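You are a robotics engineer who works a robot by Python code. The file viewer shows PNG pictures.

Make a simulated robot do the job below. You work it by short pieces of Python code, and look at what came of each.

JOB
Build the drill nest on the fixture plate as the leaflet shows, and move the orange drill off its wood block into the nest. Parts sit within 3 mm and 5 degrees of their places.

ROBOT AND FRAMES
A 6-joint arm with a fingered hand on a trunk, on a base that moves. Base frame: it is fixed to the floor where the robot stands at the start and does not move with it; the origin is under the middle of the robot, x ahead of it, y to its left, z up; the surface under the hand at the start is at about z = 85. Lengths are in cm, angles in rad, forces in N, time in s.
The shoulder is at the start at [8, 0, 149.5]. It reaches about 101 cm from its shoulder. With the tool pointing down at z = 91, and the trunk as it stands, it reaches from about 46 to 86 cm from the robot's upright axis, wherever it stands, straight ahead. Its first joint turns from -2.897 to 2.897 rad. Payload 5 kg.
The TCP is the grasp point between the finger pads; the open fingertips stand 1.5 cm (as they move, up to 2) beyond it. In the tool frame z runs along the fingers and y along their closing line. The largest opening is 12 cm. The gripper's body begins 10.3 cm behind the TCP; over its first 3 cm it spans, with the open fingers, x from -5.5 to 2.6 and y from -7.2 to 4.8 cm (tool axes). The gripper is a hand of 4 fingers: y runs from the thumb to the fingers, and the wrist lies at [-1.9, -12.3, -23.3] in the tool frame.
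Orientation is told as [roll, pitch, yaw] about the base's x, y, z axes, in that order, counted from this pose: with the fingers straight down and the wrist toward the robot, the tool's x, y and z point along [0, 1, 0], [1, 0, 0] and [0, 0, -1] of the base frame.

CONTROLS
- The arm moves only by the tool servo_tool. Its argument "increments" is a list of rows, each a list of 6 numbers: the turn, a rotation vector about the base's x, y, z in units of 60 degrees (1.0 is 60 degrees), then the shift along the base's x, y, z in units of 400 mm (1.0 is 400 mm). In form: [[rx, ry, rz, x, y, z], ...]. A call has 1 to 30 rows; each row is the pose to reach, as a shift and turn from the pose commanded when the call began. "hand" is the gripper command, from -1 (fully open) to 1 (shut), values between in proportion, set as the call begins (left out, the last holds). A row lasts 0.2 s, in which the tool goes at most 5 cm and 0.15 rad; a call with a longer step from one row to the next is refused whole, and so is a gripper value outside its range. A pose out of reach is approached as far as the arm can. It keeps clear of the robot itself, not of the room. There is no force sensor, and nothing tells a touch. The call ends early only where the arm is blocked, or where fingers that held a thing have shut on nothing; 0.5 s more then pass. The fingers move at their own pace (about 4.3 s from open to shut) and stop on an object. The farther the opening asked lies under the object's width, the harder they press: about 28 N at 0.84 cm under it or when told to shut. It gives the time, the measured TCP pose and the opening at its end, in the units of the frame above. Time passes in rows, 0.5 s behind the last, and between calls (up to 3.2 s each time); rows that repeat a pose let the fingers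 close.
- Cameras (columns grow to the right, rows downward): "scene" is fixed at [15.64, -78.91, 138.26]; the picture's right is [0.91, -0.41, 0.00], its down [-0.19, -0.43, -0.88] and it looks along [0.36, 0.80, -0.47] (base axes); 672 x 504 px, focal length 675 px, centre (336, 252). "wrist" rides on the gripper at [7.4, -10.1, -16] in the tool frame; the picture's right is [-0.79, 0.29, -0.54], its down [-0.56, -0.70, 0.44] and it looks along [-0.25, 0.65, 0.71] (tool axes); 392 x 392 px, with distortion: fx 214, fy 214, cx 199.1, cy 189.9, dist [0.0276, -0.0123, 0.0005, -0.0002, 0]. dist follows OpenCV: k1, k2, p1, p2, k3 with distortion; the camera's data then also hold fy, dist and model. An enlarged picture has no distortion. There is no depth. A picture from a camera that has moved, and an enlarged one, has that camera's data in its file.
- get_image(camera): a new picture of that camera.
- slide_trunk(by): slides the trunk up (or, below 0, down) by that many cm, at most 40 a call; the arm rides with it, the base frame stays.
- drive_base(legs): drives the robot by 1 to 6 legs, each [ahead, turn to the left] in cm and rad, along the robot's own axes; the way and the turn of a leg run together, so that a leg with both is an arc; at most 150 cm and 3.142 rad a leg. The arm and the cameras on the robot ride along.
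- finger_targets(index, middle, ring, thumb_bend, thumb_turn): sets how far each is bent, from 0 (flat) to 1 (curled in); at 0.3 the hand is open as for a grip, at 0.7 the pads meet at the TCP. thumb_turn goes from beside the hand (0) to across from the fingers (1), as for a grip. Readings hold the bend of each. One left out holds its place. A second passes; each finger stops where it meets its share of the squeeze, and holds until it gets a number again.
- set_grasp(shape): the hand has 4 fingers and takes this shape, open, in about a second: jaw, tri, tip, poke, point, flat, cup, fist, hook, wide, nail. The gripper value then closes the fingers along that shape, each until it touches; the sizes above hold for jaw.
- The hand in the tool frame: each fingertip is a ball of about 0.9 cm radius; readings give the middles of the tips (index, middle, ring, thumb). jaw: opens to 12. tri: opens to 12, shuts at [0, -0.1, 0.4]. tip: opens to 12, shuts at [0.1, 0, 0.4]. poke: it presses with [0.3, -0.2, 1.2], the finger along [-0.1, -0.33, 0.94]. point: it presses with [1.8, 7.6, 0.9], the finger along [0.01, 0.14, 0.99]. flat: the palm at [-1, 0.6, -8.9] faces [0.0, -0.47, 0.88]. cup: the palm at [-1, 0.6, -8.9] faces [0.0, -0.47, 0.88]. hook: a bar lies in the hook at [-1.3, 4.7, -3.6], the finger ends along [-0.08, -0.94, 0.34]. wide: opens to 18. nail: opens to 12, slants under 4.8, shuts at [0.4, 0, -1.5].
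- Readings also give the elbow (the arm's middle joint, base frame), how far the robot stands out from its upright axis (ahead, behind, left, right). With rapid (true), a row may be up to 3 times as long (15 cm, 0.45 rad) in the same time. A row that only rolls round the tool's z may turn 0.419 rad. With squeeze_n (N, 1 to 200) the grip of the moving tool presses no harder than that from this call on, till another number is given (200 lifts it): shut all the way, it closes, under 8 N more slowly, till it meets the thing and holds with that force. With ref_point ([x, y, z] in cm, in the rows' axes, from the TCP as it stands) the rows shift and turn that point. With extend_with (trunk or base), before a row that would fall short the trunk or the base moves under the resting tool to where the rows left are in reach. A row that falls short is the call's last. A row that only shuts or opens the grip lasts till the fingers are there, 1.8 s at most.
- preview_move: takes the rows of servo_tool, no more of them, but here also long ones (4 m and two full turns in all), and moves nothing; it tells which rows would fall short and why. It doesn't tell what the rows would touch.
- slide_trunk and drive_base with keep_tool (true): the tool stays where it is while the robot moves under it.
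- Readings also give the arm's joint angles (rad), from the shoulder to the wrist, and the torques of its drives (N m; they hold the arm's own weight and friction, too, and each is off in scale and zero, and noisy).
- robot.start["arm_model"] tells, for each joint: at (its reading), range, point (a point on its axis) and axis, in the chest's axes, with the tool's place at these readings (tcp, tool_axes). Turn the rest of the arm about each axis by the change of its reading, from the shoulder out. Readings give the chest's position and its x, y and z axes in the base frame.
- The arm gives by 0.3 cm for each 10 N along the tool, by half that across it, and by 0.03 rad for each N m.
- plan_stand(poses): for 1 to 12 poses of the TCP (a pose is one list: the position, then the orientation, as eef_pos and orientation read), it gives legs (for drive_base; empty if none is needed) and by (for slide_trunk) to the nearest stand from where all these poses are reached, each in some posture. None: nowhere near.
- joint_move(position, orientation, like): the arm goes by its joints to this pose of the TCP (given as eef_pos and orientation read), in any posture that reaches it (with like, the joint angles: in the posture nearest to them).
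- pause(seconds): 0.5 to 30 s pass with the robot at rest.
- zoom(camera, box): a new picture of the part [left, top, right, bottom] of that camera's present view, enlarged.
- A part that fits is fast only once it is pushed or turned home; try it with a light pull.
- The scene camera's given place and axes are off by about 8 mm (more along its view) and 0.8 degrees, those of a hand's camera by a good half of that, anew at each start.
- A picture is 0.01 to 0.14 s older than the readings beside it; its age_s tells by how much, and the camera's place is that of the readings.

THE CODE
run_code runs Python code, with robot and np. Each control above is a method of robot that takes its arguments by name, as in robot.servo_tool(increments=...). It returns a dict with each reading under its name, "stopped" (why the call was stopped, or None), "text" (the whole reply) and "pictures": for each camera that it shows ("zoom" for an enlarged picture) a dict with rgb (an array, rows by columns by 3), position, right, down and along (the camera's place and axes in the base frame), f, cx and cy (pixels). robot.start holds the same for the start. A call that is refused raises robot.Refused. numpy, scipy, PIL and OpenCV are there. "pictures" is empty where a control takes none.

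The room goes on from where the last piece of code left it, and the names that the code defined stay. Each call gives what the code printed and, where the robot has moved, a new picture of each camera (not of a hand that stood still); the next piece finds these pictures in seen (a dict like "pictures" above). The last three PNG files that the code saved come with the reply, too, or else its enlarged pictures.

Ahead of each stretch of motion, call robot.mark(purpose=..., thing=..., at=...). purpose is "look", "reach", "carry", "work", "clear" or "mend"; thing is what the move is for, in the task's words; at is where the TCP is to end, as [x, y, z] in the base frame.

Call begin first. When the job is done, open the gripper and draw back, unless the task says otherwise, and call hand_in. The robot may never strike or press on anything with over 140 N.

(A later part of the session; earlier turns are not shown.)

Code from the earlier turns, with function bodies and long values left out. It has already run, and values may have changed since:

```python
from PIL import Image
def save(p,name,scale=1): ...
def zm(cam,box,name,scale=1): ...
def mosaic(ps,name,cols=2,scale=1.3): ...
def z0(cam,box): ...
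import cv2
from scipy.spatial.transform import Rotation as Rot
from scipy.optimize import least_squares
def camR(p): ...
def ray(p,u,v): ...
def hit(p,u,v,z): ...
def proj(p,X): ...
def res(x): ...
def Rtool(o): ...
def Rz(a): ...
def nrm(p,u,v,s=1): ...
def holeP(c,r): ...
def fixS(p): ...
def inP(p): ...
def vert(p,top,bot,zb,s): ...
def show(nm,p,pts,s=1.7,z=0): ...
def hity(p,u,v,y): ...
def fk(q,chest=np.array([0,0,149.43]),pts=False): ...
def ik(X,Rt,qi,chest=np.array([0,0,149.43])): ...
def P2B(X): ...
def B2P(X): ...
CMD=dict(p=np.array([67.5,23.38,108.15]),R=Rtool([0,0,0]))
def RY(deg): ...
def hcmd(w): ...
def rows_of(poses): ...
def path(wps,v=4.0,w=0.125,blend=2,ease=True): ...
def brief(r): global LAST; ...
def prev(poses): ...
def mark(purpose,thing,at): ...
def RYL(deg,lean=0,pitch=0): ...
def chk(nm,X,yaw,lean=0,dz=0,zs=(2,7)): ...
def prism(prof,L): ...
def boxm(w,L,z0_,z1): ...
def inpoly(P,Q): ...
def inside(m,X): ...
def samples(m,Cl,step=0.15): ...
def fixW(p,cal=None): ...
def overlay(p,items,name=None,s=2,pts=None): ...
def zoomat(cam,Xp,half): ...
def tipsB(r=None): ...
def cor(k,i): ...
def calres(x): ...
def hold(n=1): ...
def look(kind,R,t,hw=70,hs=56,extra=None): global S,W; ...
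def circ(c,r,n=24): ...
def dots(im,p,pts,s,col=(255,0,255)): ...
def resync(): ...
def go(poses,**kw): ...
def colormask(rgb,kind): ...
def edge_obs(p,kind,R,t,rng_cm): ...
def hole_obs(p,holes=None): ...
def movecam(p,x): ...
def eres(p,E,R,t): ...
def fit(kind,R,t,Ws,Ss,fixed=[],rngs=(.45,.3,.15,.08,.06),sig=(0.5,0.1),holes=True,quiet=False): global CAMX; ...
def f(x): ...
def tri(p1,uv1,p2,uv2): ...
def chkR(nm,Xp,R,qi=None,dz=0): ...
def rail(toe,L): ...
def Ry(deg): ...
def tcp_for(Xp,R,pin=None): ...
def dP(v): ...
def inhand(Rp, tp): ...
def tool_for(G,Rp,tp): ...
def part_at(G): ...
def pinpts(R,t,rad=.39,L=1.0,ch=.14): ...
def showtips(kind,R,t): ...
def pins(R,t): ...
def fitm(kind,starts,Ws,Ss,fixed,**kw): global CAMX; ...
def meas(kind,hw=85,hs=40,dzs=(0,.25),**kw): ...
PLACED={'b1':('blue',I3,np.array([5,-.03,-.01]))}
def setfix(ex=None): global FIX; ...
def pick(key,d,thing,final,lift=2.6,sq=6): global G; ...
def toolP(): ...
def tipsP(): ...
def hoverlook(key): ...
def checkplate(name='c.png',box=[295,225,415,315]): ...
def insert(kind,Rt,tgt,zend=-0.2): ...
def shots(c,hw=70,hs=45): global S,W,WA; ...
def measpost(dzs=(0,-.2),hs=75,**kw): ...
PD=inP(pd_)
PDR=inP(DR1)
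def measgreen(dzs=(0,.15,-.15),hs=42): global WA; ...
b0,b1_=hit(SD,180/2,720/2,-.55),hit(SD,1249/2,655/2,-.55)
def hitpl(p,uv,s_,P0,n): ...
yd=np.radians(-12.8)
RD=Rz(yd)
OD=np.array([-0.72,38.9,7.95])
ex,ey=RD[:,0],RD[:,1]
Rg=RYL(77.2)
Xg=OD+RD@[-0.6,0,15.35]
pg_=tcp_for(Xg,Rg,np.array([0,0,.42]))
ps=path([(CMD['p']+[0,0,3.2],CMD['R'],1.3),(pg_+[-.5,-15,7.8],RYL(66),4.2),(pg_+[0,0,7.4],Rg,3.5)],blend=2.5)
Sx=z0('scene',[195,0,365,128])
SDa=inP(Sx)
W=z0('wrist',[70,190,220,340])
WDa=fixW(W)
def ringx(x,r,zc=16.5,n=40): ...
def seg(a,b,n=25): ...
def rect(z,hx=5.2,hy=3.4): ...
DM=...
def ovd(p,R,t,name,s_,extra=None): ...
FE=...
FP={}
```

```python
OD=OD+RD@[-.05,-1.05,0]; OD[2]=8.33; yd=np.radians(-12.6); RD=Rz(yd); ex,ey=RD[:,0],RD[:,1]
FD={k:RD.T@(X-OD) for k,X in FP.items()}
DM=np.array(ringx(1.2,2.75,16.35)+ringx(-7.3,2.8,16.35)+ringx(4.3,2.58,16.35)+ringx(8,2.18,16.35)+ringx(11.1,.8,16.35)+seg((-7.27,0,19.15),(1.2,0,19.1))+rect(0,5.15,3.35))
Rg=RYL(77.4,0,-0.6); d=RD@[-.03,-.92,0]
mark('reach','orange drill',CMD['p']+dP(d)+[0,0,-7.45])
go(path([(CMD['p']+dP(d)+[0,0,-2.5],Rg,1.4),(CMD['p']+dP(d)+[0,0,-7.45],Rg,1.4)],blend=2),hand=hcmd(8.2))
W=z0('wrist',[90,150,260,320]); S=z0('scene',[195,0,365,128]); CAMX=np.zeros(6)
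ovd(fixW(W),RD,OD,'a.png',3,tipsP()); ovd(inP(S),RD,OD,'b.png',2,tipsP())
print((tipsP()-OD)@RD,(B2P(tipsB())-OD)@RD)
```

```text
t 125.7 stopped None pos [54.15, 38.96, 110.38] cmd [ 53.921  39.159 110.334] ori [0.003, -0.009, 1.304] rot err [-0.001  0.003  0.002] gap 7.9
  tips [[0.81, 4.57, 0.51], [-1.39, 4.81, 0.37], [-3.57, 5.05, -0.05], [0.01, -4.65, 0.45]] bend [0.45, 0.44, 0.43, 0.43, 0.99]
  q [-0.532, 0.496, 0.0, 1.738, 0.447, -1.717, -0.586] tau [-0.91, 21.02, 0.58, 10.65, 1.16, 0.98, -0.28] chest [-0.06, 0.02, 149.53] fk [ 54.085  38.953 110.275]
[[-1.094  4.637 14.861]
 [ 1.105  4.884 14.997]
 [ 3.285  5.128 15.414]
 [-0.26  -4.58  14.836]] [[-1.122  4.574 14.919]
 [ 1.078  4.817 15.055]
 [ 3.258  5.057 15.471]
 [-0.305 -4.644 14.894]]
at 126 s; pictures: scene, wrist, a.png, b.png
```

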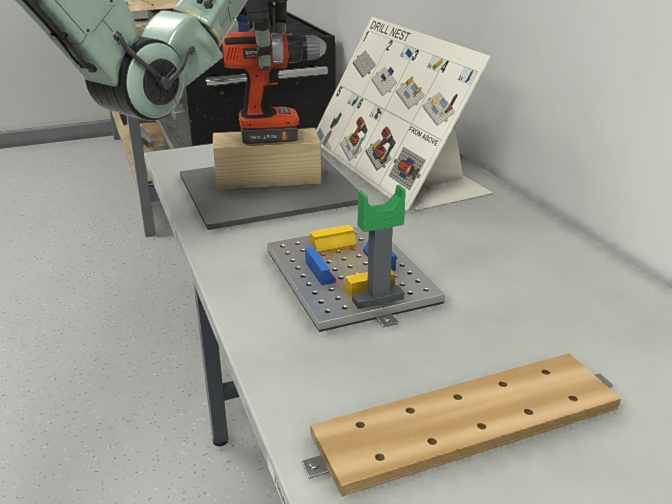

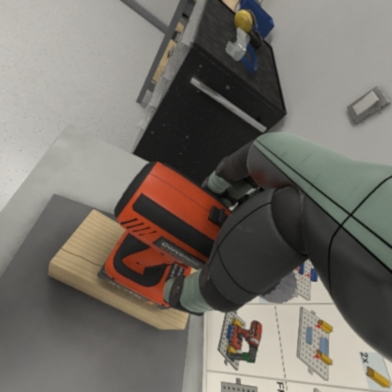

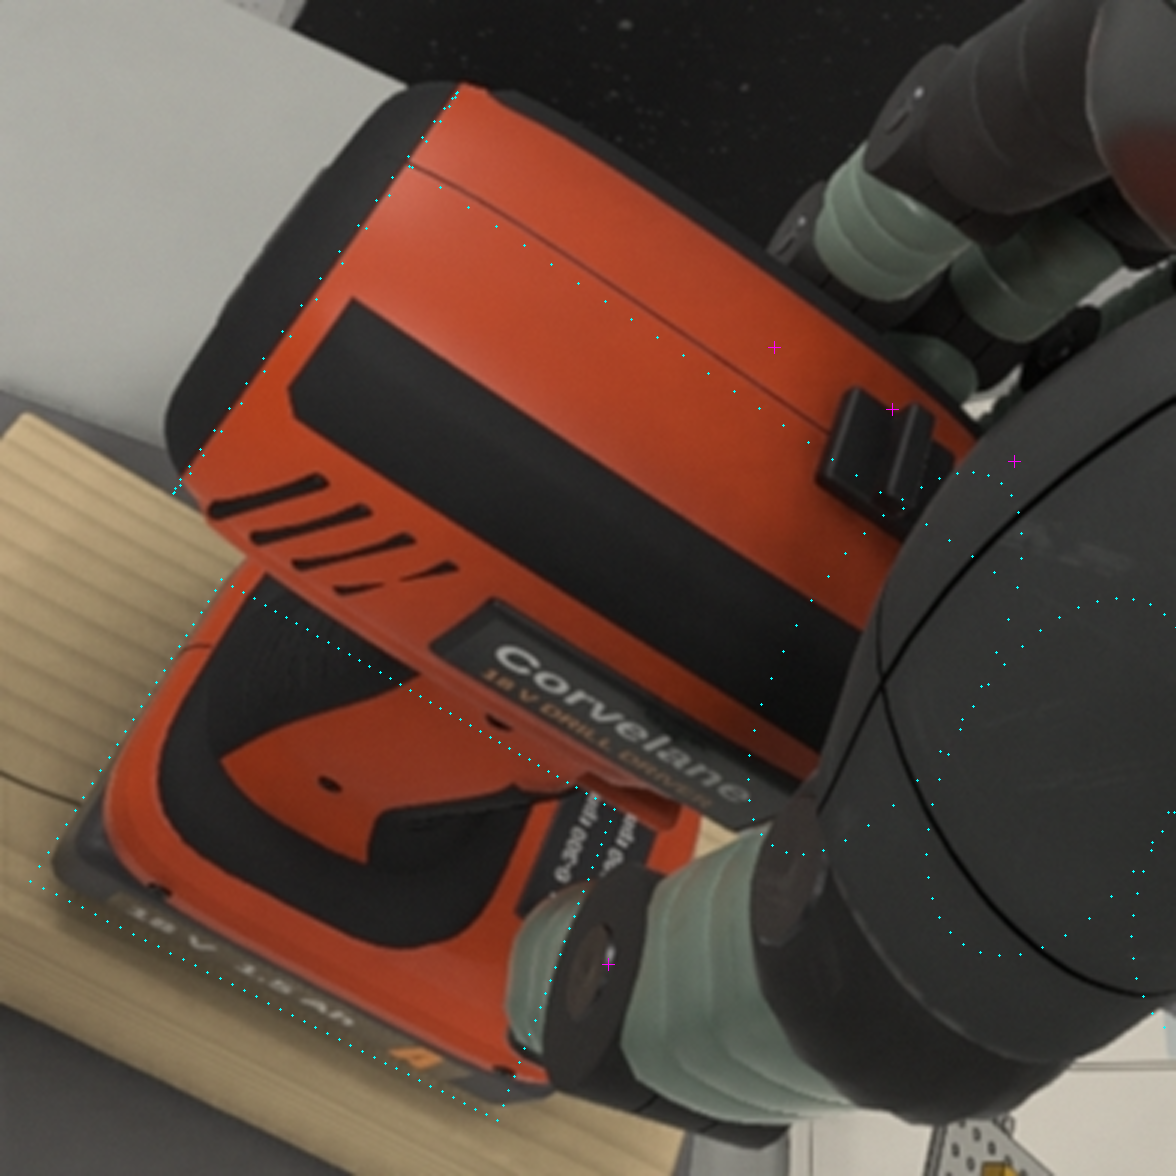

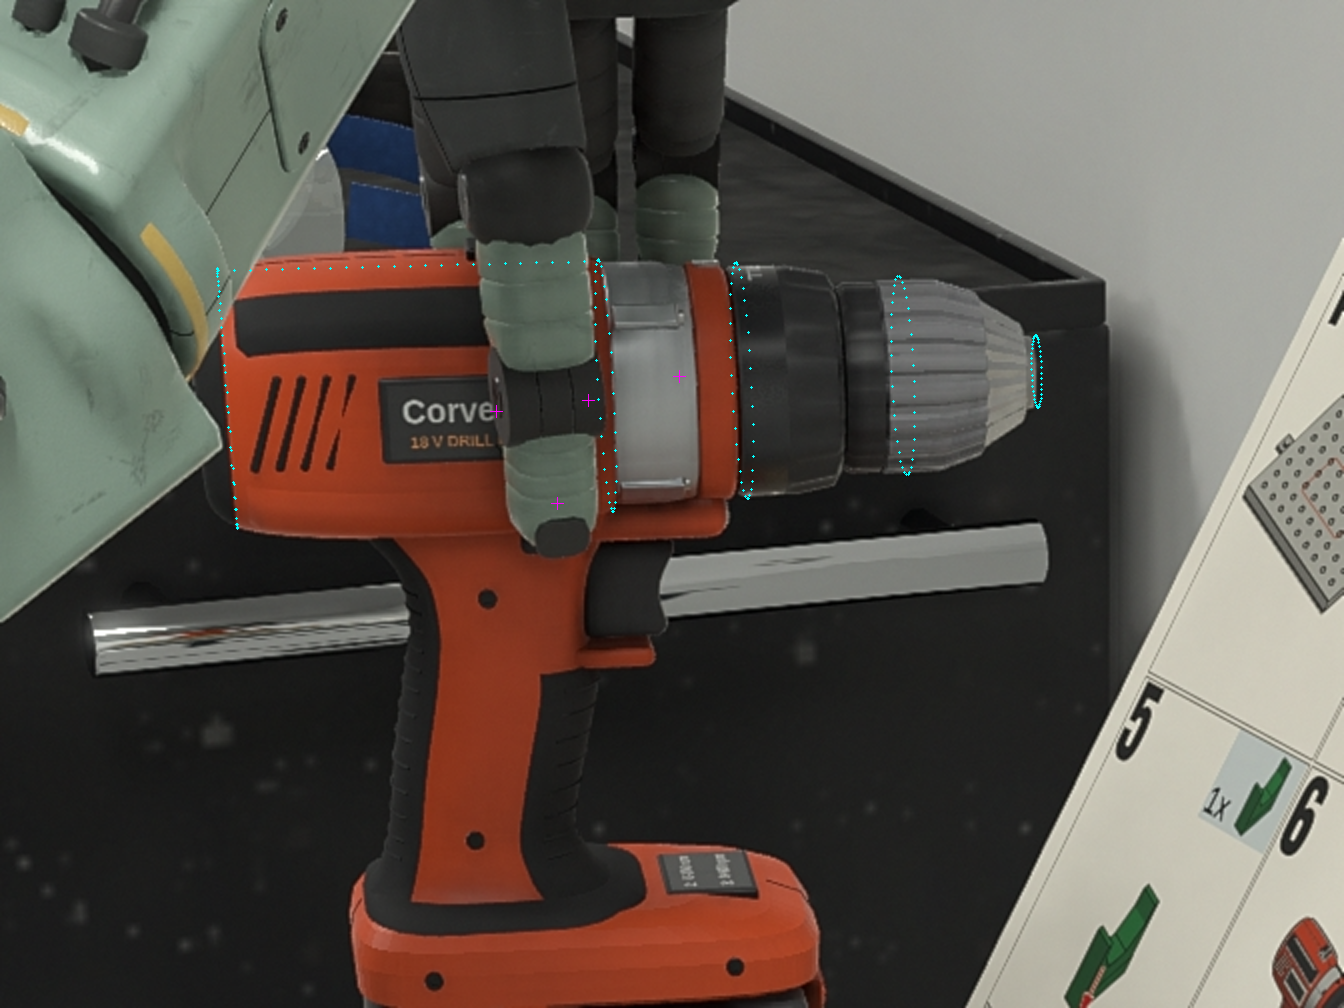

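```python
p1=CMD['p']+dP(RD@[-.2,-.03,.33])
go([(p1,CMD['R'])]*7,hand=1,squeeze_n=28)
W=z0('wrist',[90,150,260,320]); S=z0('scene',[185,10,375,152]); CAMX=np.zeros(6)
ovd(fixW(W),RD,OD,'a.png',3,tipsP()); ovd(inP(S),RD,OD,'b.png',2,tipsP())
print((tipsP()-OD)@RD)
```

```text
t 127.6 stopped None pos [53.94, 38.89, 110.56] cmd [ 53.72   39.183 110.664] ori [0.001, -0.009, 1.305] rot err [-0.001  0.001  0.003] gap 5.16
  tips [[0.77, 3.8, 0.48], [-1.42, 3.78, 0.51], [-3.59, 3.54, 0.05], [0.12, -3.06, 0.41]] bend [0.51, 0.51, 0.52, 0.53, 1.0]
  q [-0.534, 0.496, 0.0, 1.749, 0.447, -1.726, -0.581] tau [-0.49, 20.95, 0.85, 10.14, 1.09, 0.98, -0.24] chest [-0.07, 0.01, 149.53] fk [ 53.866  38.947 110.597]
[[-1.348  3.685 15.145]
 [ 0.842  3.676 15.109]
 [ 3.015  3.442 15.561]
 [-0.665 -3.172 15.151]]
at 128 s; pictures: scene, wrist, a.png, b.png
```

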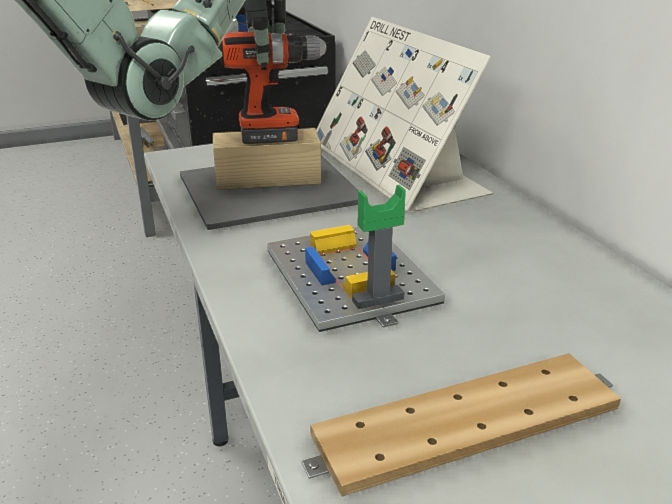

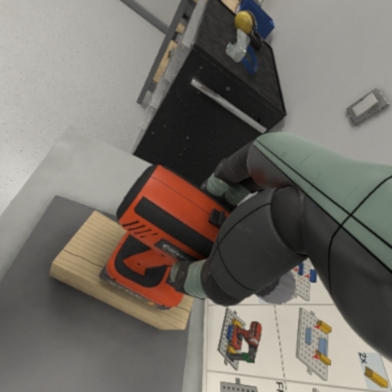

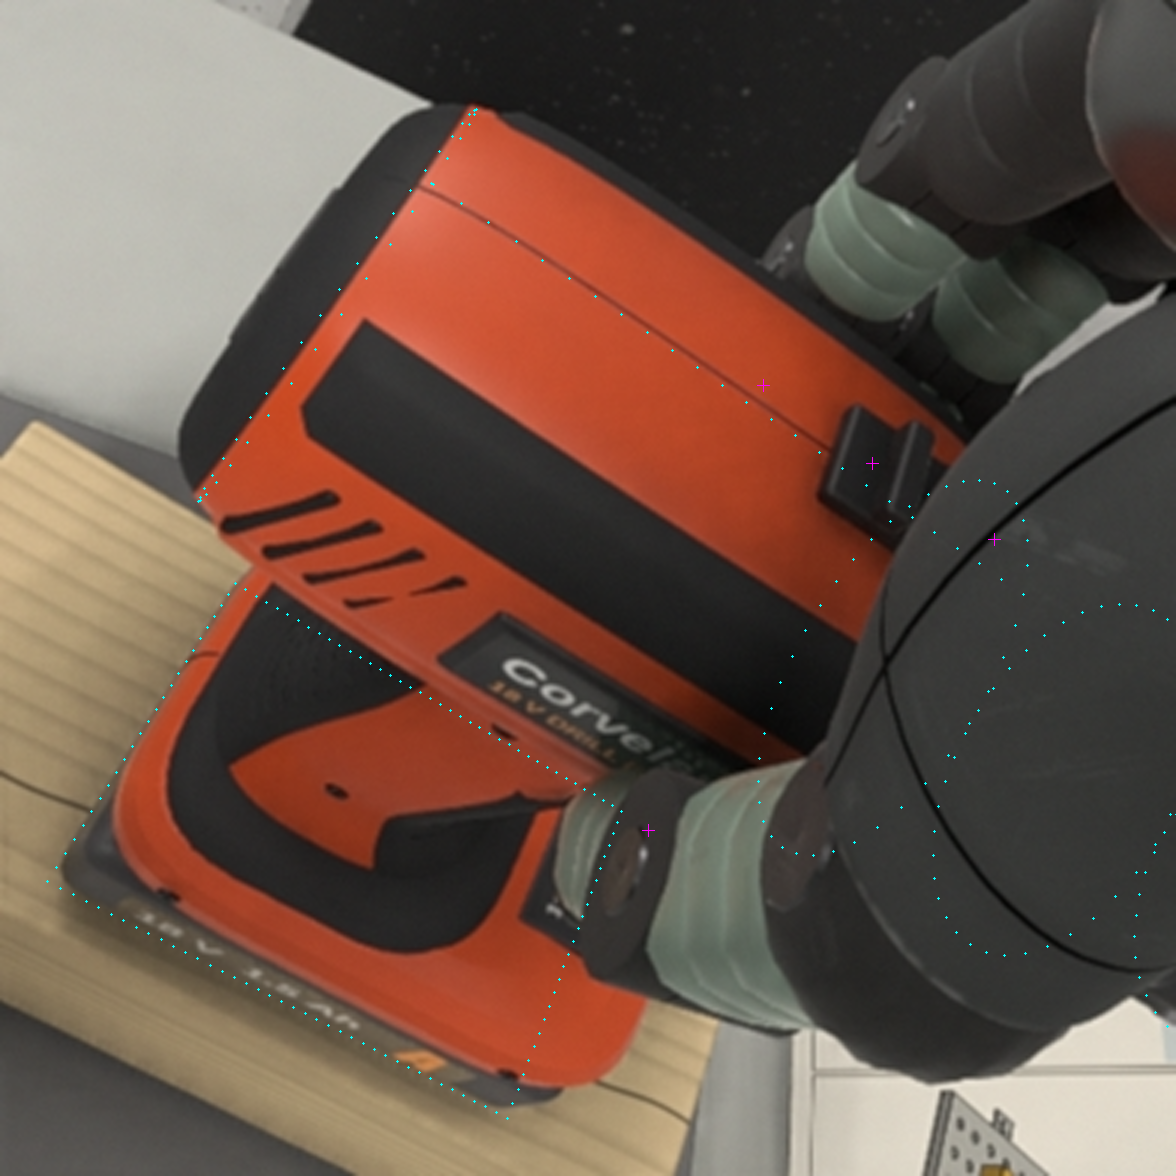

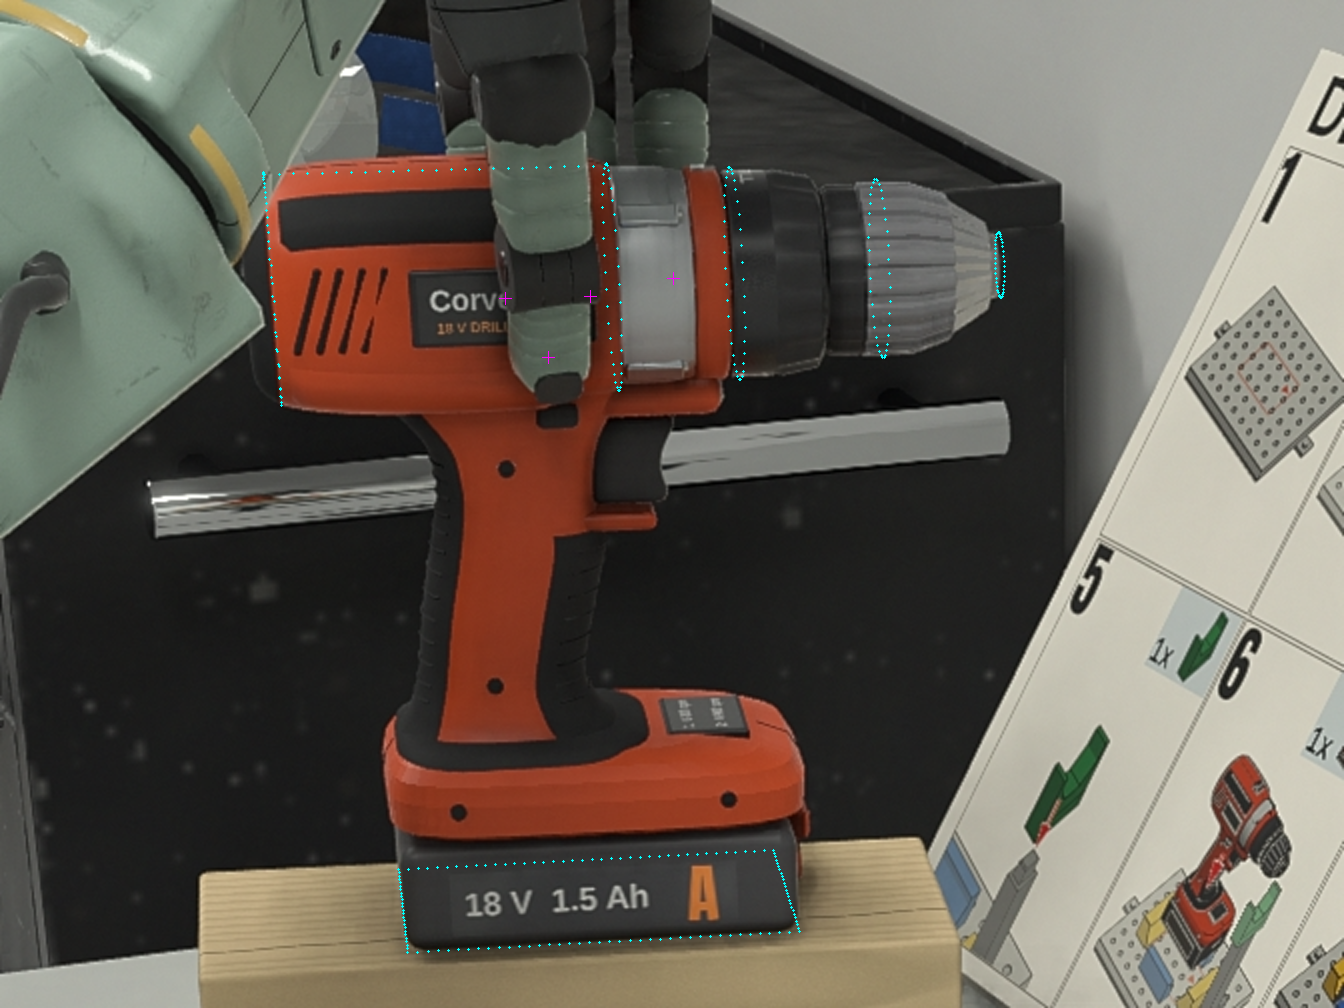

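```python
WR,SR=W,S; WRf=fixW(W)
G=inhand(RD,OD); Rt,tgt=Rz(-np.pi/2),np.array([0,0,0.])
mark('carry','orange drill',tool_for(G,Rt,tgt)[0])
go(path([(CMD['p']+[0,0,1.8],CMD['R'],.45)],blend=1.5))
W=z0('wrist',[90,150,260,320]); S=z0('scene',[185,10,375,152])
Rp,tp=part_at(G)
ovd(fixW(W),Rp,tp,'a.png',3); ovd(inP(S),Rp,tp,'b.png',2)
def track(A,B,pts,s_):
    a=cv2.cvtColor(np.asarray(A['rgb']).astype(np.uint8),cv2.COLOR_RGB2GRAY); b=cv2.cvtColor(np.asarray(B['rgb']).astype(np.uint8),cv2.COLOR_RGB2GRAY); out=[]
    A3=cv2.resize(np.asarray(A['rgb']).astype(np.uint8),None,fx=s_,fy=s_,interpolation=cv2.INTER_CUBIC); B3=cv2.resize(np.asarray(B['rgb']).astype(np.uint8),None,fx=s_,fy=s_,interpolation=cv2.INTER_CUBIC)
    for u,v in pts:
        T=A3[v-24:v+25,u-24:u+25]; m=cv2.matchTemplate(B3[max(0,v-84):v+85,max(0,u-84):u+85],T,cv2.TM_CCOEFF_NORMED); _,mx,_,loc=cv2.minMaxLoc(m)
        out.append((max(0,u-84)+loc[0]+24,max(0,v-84)+loc[1]+24,mx))
    return np.array(out)
WPT={'seam_r':(421,187),'stripe_tl':(365,320),'label_tl':(500,614),'sw_r':(820,493),'screw_low':(337,791),'A':(421,1062),'scr_r':(167,894),'scr_f':(509,1076)}
T_=track(WR,W,list(WPT.values()),3); print(np.c_[T_[:,:2]-np.array(list(WPT.values())),T_[:,2]])
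```

```text
t 129.8 stopped None pos [53.74, 38.96, 112.41] cmd [ 53.72   39.183 112.464] ori [0.005, -0.009, 1.304] rot err [-0.     0.005  0.002] gap 4.58
  tips [[0.69, 3.6, 0.48], [-1.49, 3.68, 0.51], [-3.48, 3.38, 0.02], [0.11, -2.98, 0.32]] bend [0.52, 0.52, 0.54, 0.57, 1.0]
  q [-0.534, 0.517, 0.0, 1.78, 0.45, -1.773, -0.557] tau [-0.31, 26.41, 0.47, 12.99, 1.81, 1.89, -0.15] chest [0.0, 0.03, 149.52] fk [ 53.639  38.789 112.546]
[[ 11.    -11.      0.995]
 [  7.    -13.      0.998]
 [ -2.     -9.      0.997]
 [  2.      1.      0.996]
 [ -5.    -10.      0.989]
 [-13.     -6.      0.809]
 [ -8.    -15.      0.986]
 [-13.     -3.      0.992]]
at 130 s; pictures: scene, wrist, a.png, b.png
```

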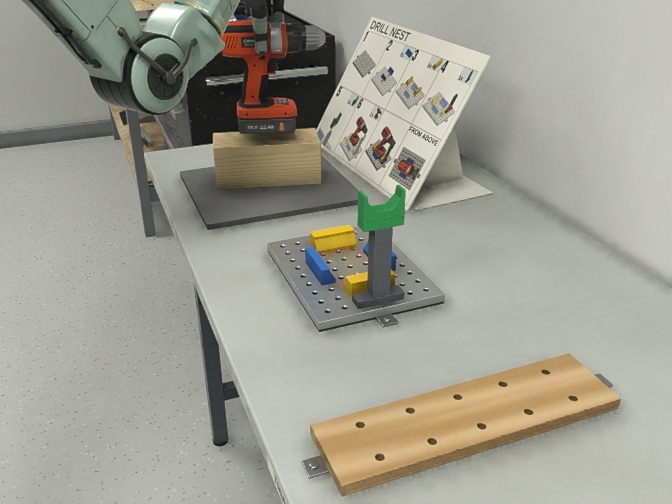

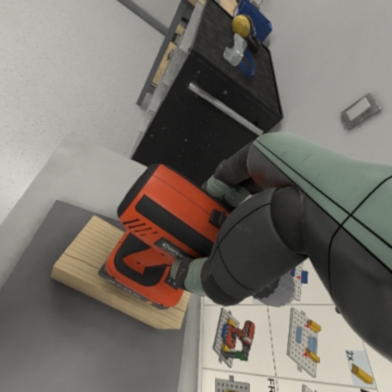

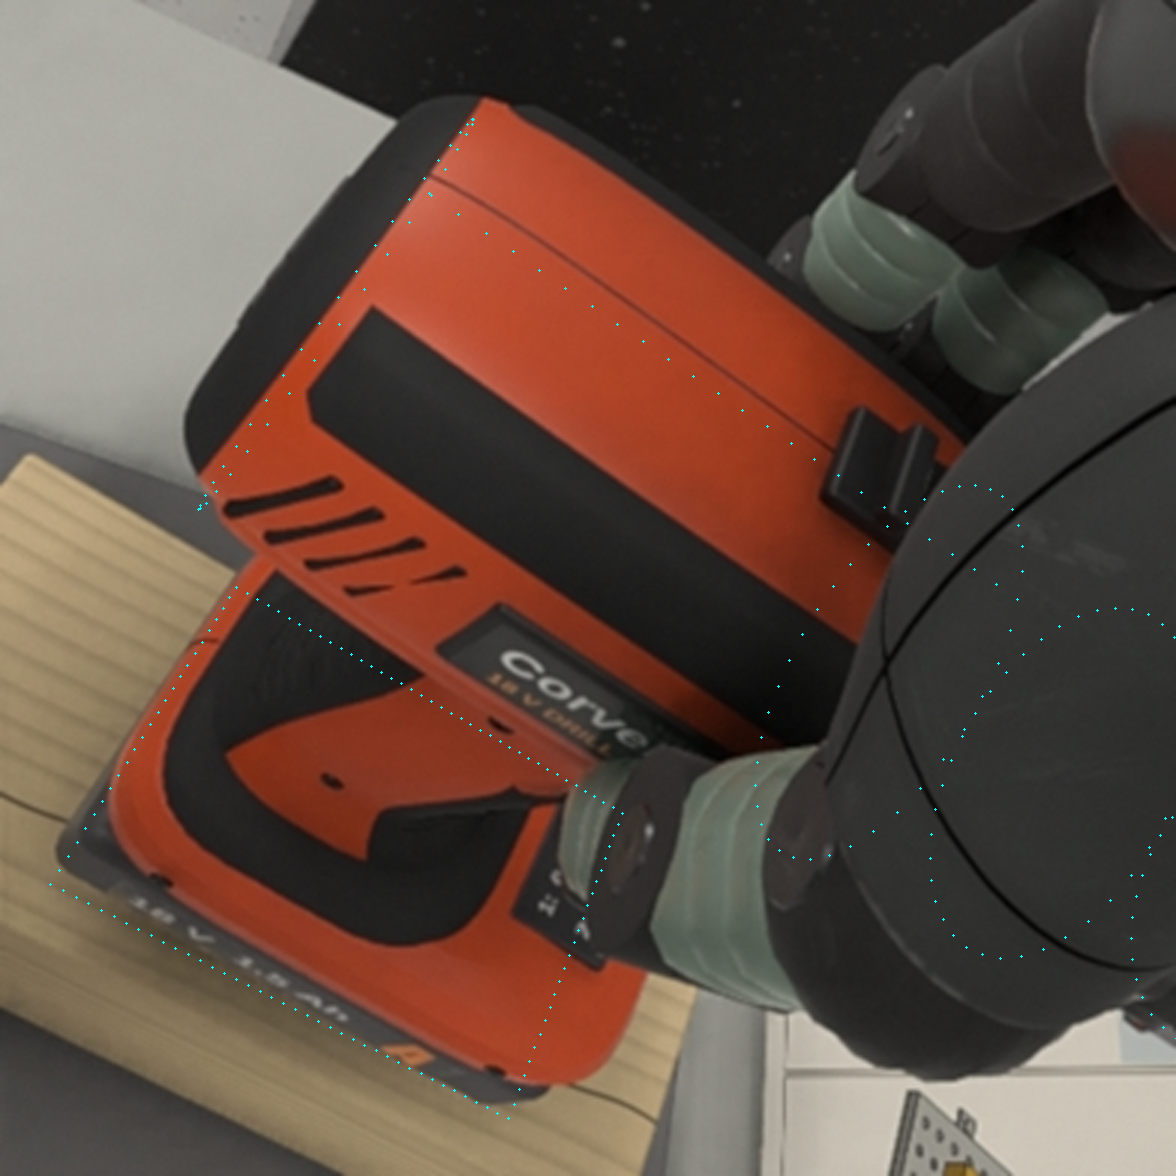

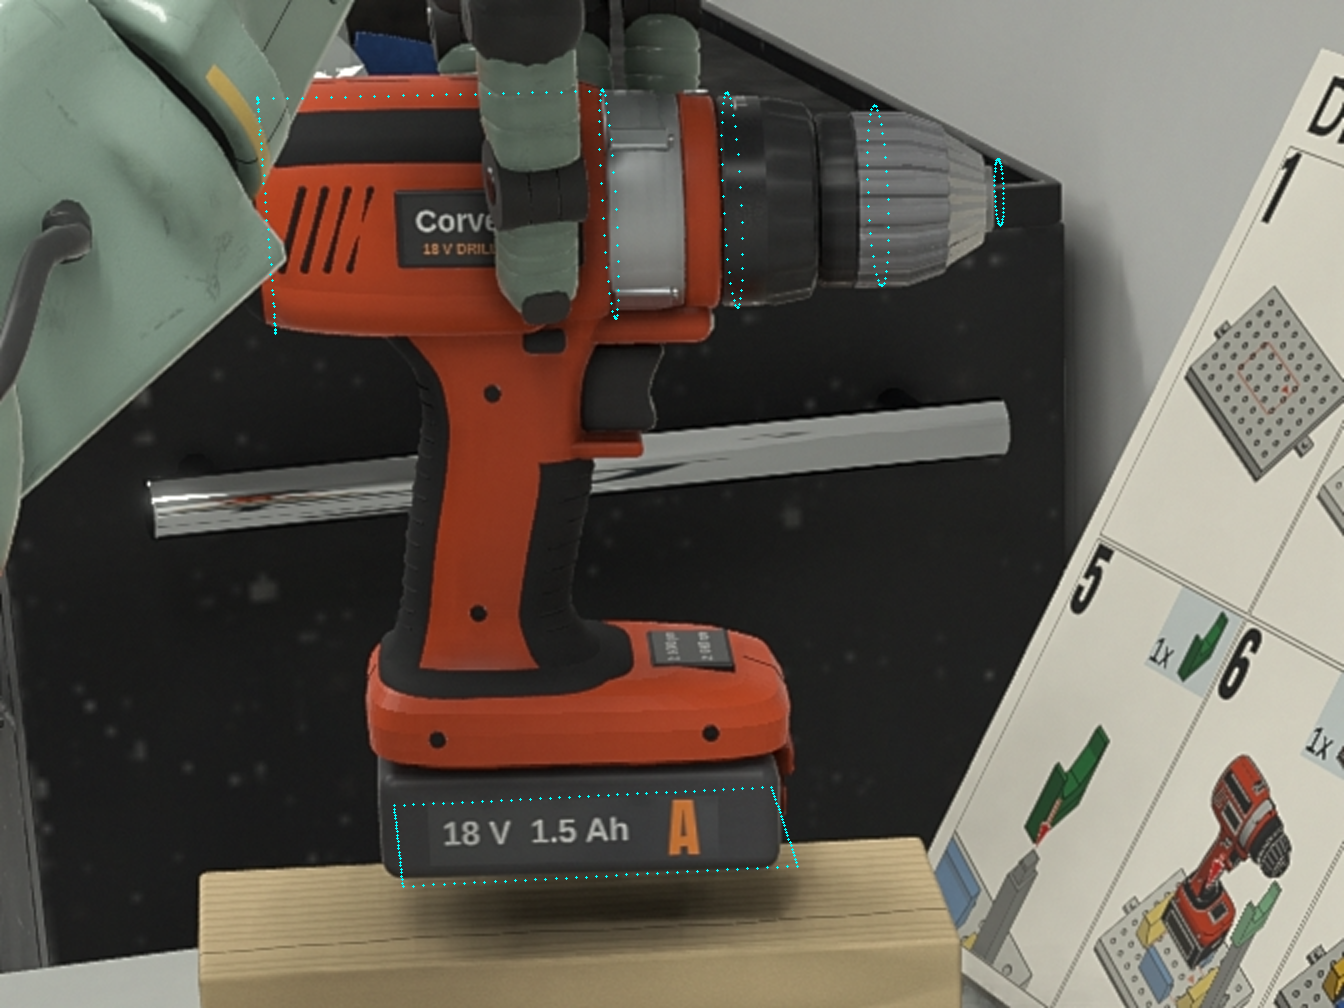

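```python
def drill_inhand(W):
    # pose of the drill in the reference wrist picture's frame, from tracked features
    T_=track(WR,W,list(WPT.values()),3); X=np.array([FD[k] for k in WPT]); d=(T_[:,:2]-np.array(list(WPT.values())))/3; ok=T_[:,2]>.75
    uv=proj(WRf,X@RD.T+OD)+d
    def f(x): return np.r_[((proj(WRf,(X-[0,0,15])@Rot.from_rotvec(x[3:]).as_matrix().T@RD.T+OD+RD@(x[:3]+[0,0,15]))-uv)[ok]).ravel()/.4,x[:3]/.3,x[3:]/.05]
    o=least_squares(f,np.zeros(6)); print('in-hand shift',o.x[:3],'turn',np.degrees(o.x[3:]),'rms',np.std(o.fun)*.4,T_[:,2])
    dR=Rot.from_rotvec(o.x[3:]).as_matrix(); return RD@dR,OD+RD@(o.x[:3]+[0,0,15]-dR@[0,0,15]),T_
Rh,th,T_=drill_inhand(W)
G0=G; G=(G0[0]@RD.T@Rh,G0[1]+G0[0]@RD.T@(th-OD))
ps=path([(*tool_for(G,Rz(np.radians(-45)),np.array([-.6,24,10.2])),1.9),(*tool_for(G,Rz(np.radians(-89)),np.array([0,3,5.0])),1.9),(*tool_for(G,Rt,np.array([0,0.3,4.5])),1.5),(*tool_for(G,Rt,np.array([0,0.1,3.4])),.7)],w=.09,blend=3); prev(ps)
go(ps)
W=z0('wrist',[90,150,260,320]); WA=z0('wrist',[0,110,282,392]); S=z0('scene',[250,130,470,295])
Rh,th,T_=drill_inhand(W); Rp,tp=part_at(G)
ovd(fixW(W),Rp,tp,'a.png',3); ovd(inP(S),Rp,tp,'b.png',2)
```

```text
in-hand shift [-0.024 -0.034  0.014] turn [ 0.401  0.665 -1.517] rms 0.08284977247267208 [0.995 0.998 0.997 0.996 0.989 0.809 0.986 0.992]
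25 every row is in reach
fingertips at the last pose, as now bent (base frame): [[57.4, 2.3, 105.2], [57.4, 0.1, 105.3], [57.1, -1.9, 105.8], [50.8, 1.8, 105.4]]
t 135.3 stopped None pos [53.74, 1.53, 105.83] cmd [ 53.758   1.844 105.71 ] ori [-0.006, -0.001, -0.021] rot err [0.006 0.002 0.001] gap 4.58
  tips [[0.66, 3.64, 0.35], [-1.49, 3.68, 0.51], [-3.63, 3.36, 0.03], [-0.1, -2.91, 0.4]] bend [0.52, 0.52, 0.54, 0.57, 1.0]
  q [-0.002, 0.044, 0.0, 2.271, -0.019, -1.667, 0.01] tau [-1.1, 15.34, 0.71, 13.92, 0.36, 2.36, -0.14] chest [0.15, 0.06, 149.46] fk [ 53.646   1.586 105.852]
in-hand shift [ 0.023 -0.012  0.012] turn [ 0.419  1.073 -0.589] rms 0.13288069591546328 [0.972 0.983 0.99  0.938 0.91  0.392 0.933 0.977]
at 135 s; pictures: scene, wrist, a.png, b.png
```

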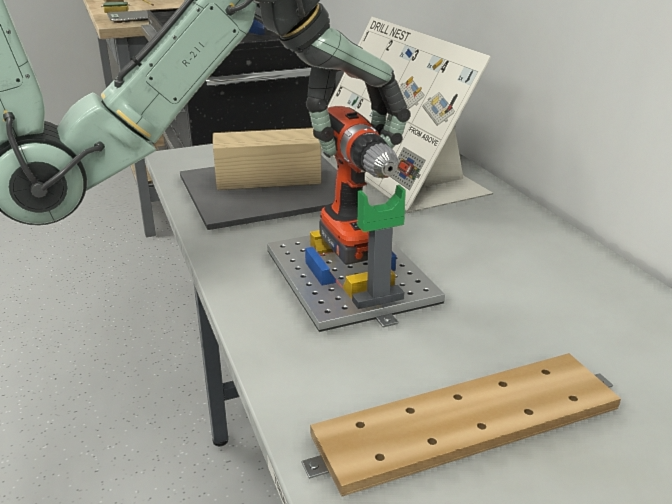

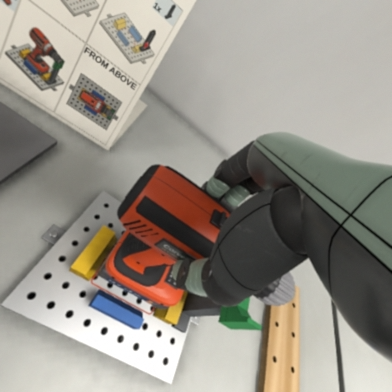

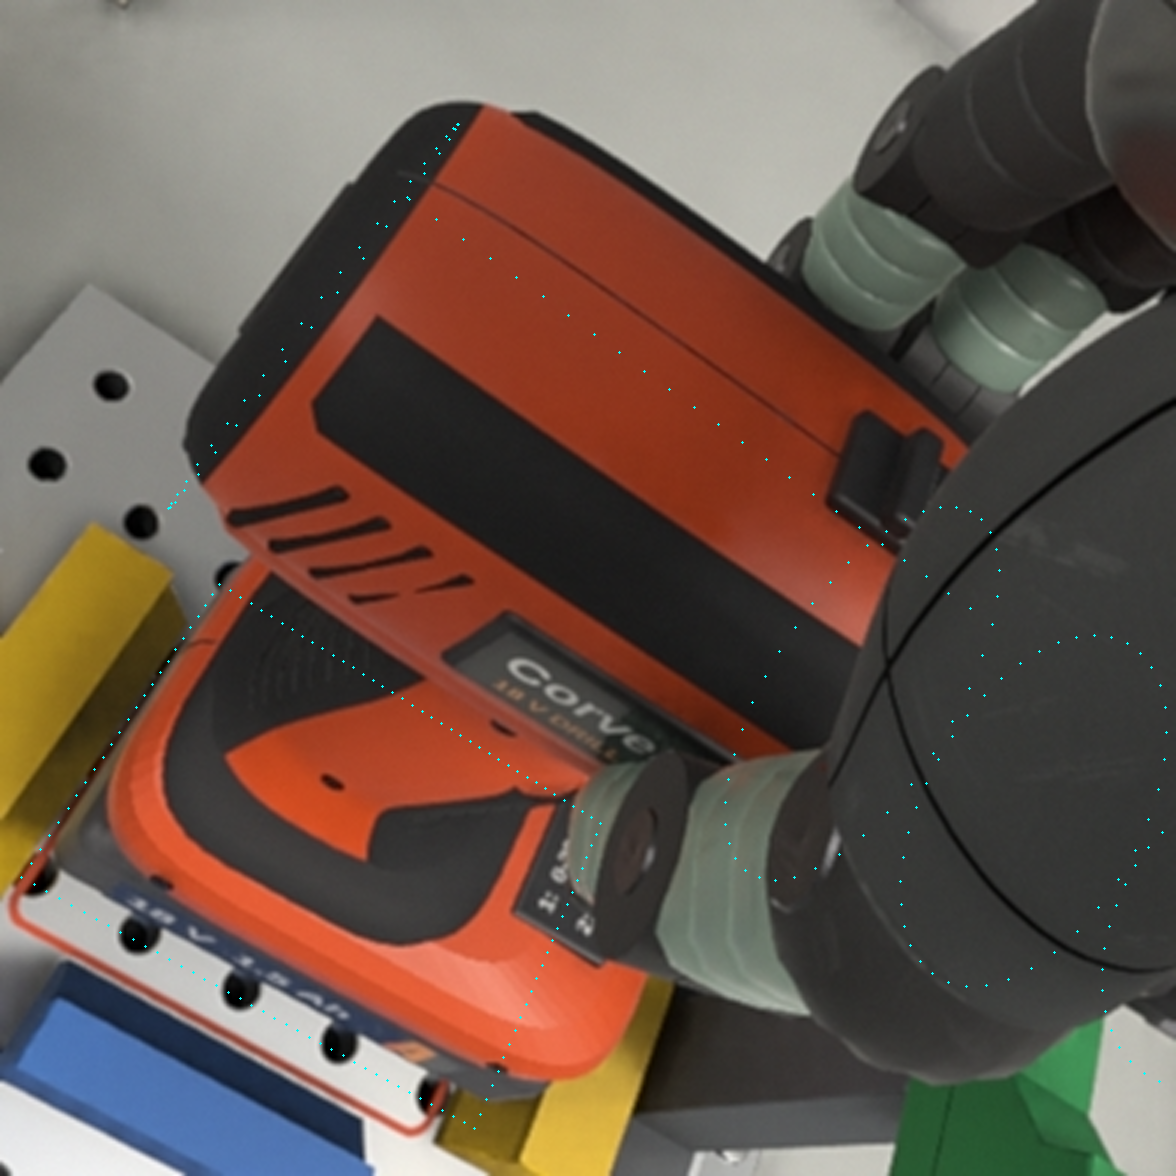

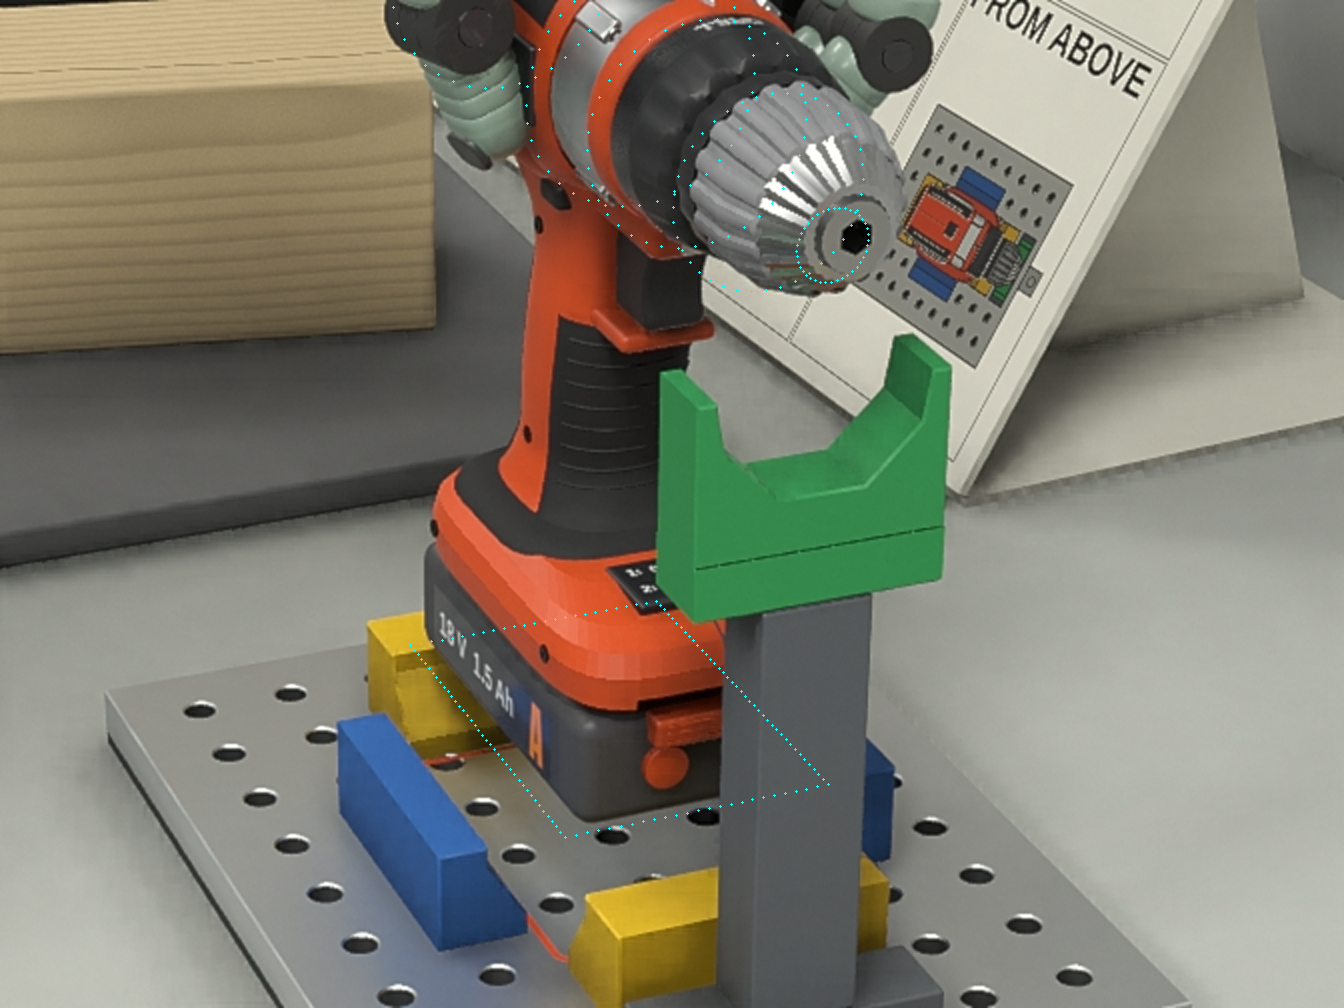

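```python
def wristcal(Ws,fixed):
    Ws=[fixW(p) for p in Ws]; x=np.zeros(6)
    for rg in(.3,.15,.08):
        Wc=[movecam(p,x) for p in Ws]; HO=[hole_obs(p) for p in Wc]; FX=[[edge_obs(p,k,Rf,tf,rg) for k,Rf,tf in fixed] for p in Wc]
        def f(x):
            r=[]
            for p,Hh,Fx in zip(Ws,HO,FX):
                p=movecam(p,x)
                if len(Hh): r.append(2*((proj(p,Hh[:,:3])-Hh[:,3:5])*((Hh[:,:3]-p['position'])@p['along'])[:,None]/p['f']).ravel())
                for (k,Rf,tf),E2 in zip(fixed,Fx): r.append(eres(p,E2,Rf,tf)*.5)
            r=np.concatenate(r); c=rg/3; r=np.sign(r)*c*np.sqrt(np.log1p((r/c)**2)); return np.r_[r/.05,x[:3]/.15,x[3:]/.006]
        x=least_squares(f,x).x
    print('cam',x,[len(h) for h in HO]); return x
FIXD=[PLACED[k] for k in('b2','y1','y2','green')]
CAMX=wristcal([W,WA],FIXD); Wc=movecam(fixW(W),CAMX); Sc=inP(S)
FD['chuck']=np.array([11.05,0,16.35]); FD['screw_up']=RD.T@(hitpl(PDR,(503,577),2,OD-1.55*ey,ey)-OD)
SPT={'chuck':(856,237),'screw_up':(538,225),'screw_low':(527,434),'scr_r':(434,526),'scr_f':(544,654),'A':(537,733)}
def drill_pose(Wc,T_,Sc,SPT,R,t):
    Xw=np.array([FD[k] for k in WPT]); ok=T_[:,2]>.75; Xs=np.array([FD[k] for k in SPT]); us=np.array(list(SPT.values()))/2
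    def f(x):
        Rr=Rot.from_rotvec(x[3:]).as_matrix()@R; A=Xw@Rr.T+t+x[:3]; B=Xs@Rr.T+t+x[:3]
        return np.r_[((proj(Wc,A)-T_[:,:2]/3)*((A-Wc['position'])@Wc['along'])[:,None]/Wc['f'])[ok].ravel(),((proj(Sc,B)-us)*((B-Sc['position'])@Sc['along'])[:,None]/Sc['f']).ravel()]
    o=least_squares(f,np.zeros(6),loss='soft_l1',f_scale=.06); Rr=Rot.from_rotvec(o.x[3:]).as_matrix()@R; tt=t+o.x[:3]
    print('res',o.fun); print('drill t',tt,'rot vs target',np.degrees(Rot.from_matrix(Rr@Rt.T).as_rotvec()),'chuck',Rr@FD['chuck']+tt); return Rr,tt
Rp,tp=drill_pose(Wc,T_,Sc,SPT,*part_at(G))
ovd(Wc,Rp,tp,'a.png',3); ovd(Sc,Rp,tp,'b.png',2)
Sx=zoomat('scene',tp+[0,-1,1.5],50); ovd(inP(Sx),Rp,tp,'c.png',2)
```

```text
cam [-0.004  0.094  0.067  0.004  0.001 -0.002] [4, 22]
res [-0.035  0.007 -0.009  0.007  0.018 -0.017  0.03  -0.002 -0.01   0.     0.081  0.039 -0.029 -0.047 -0.01   0.02   0.001  0.001  0.006  0.004  0.013
  0.027 -0.016 -0.062 -0.019 -0.005]
drill t [0.287 0.292 3.529] rot vs target [0.467 0.247 1.041] chuck [  0.559 -10.888  19.788]
at 135 s; pictures: a.png, b.png, c.png
```

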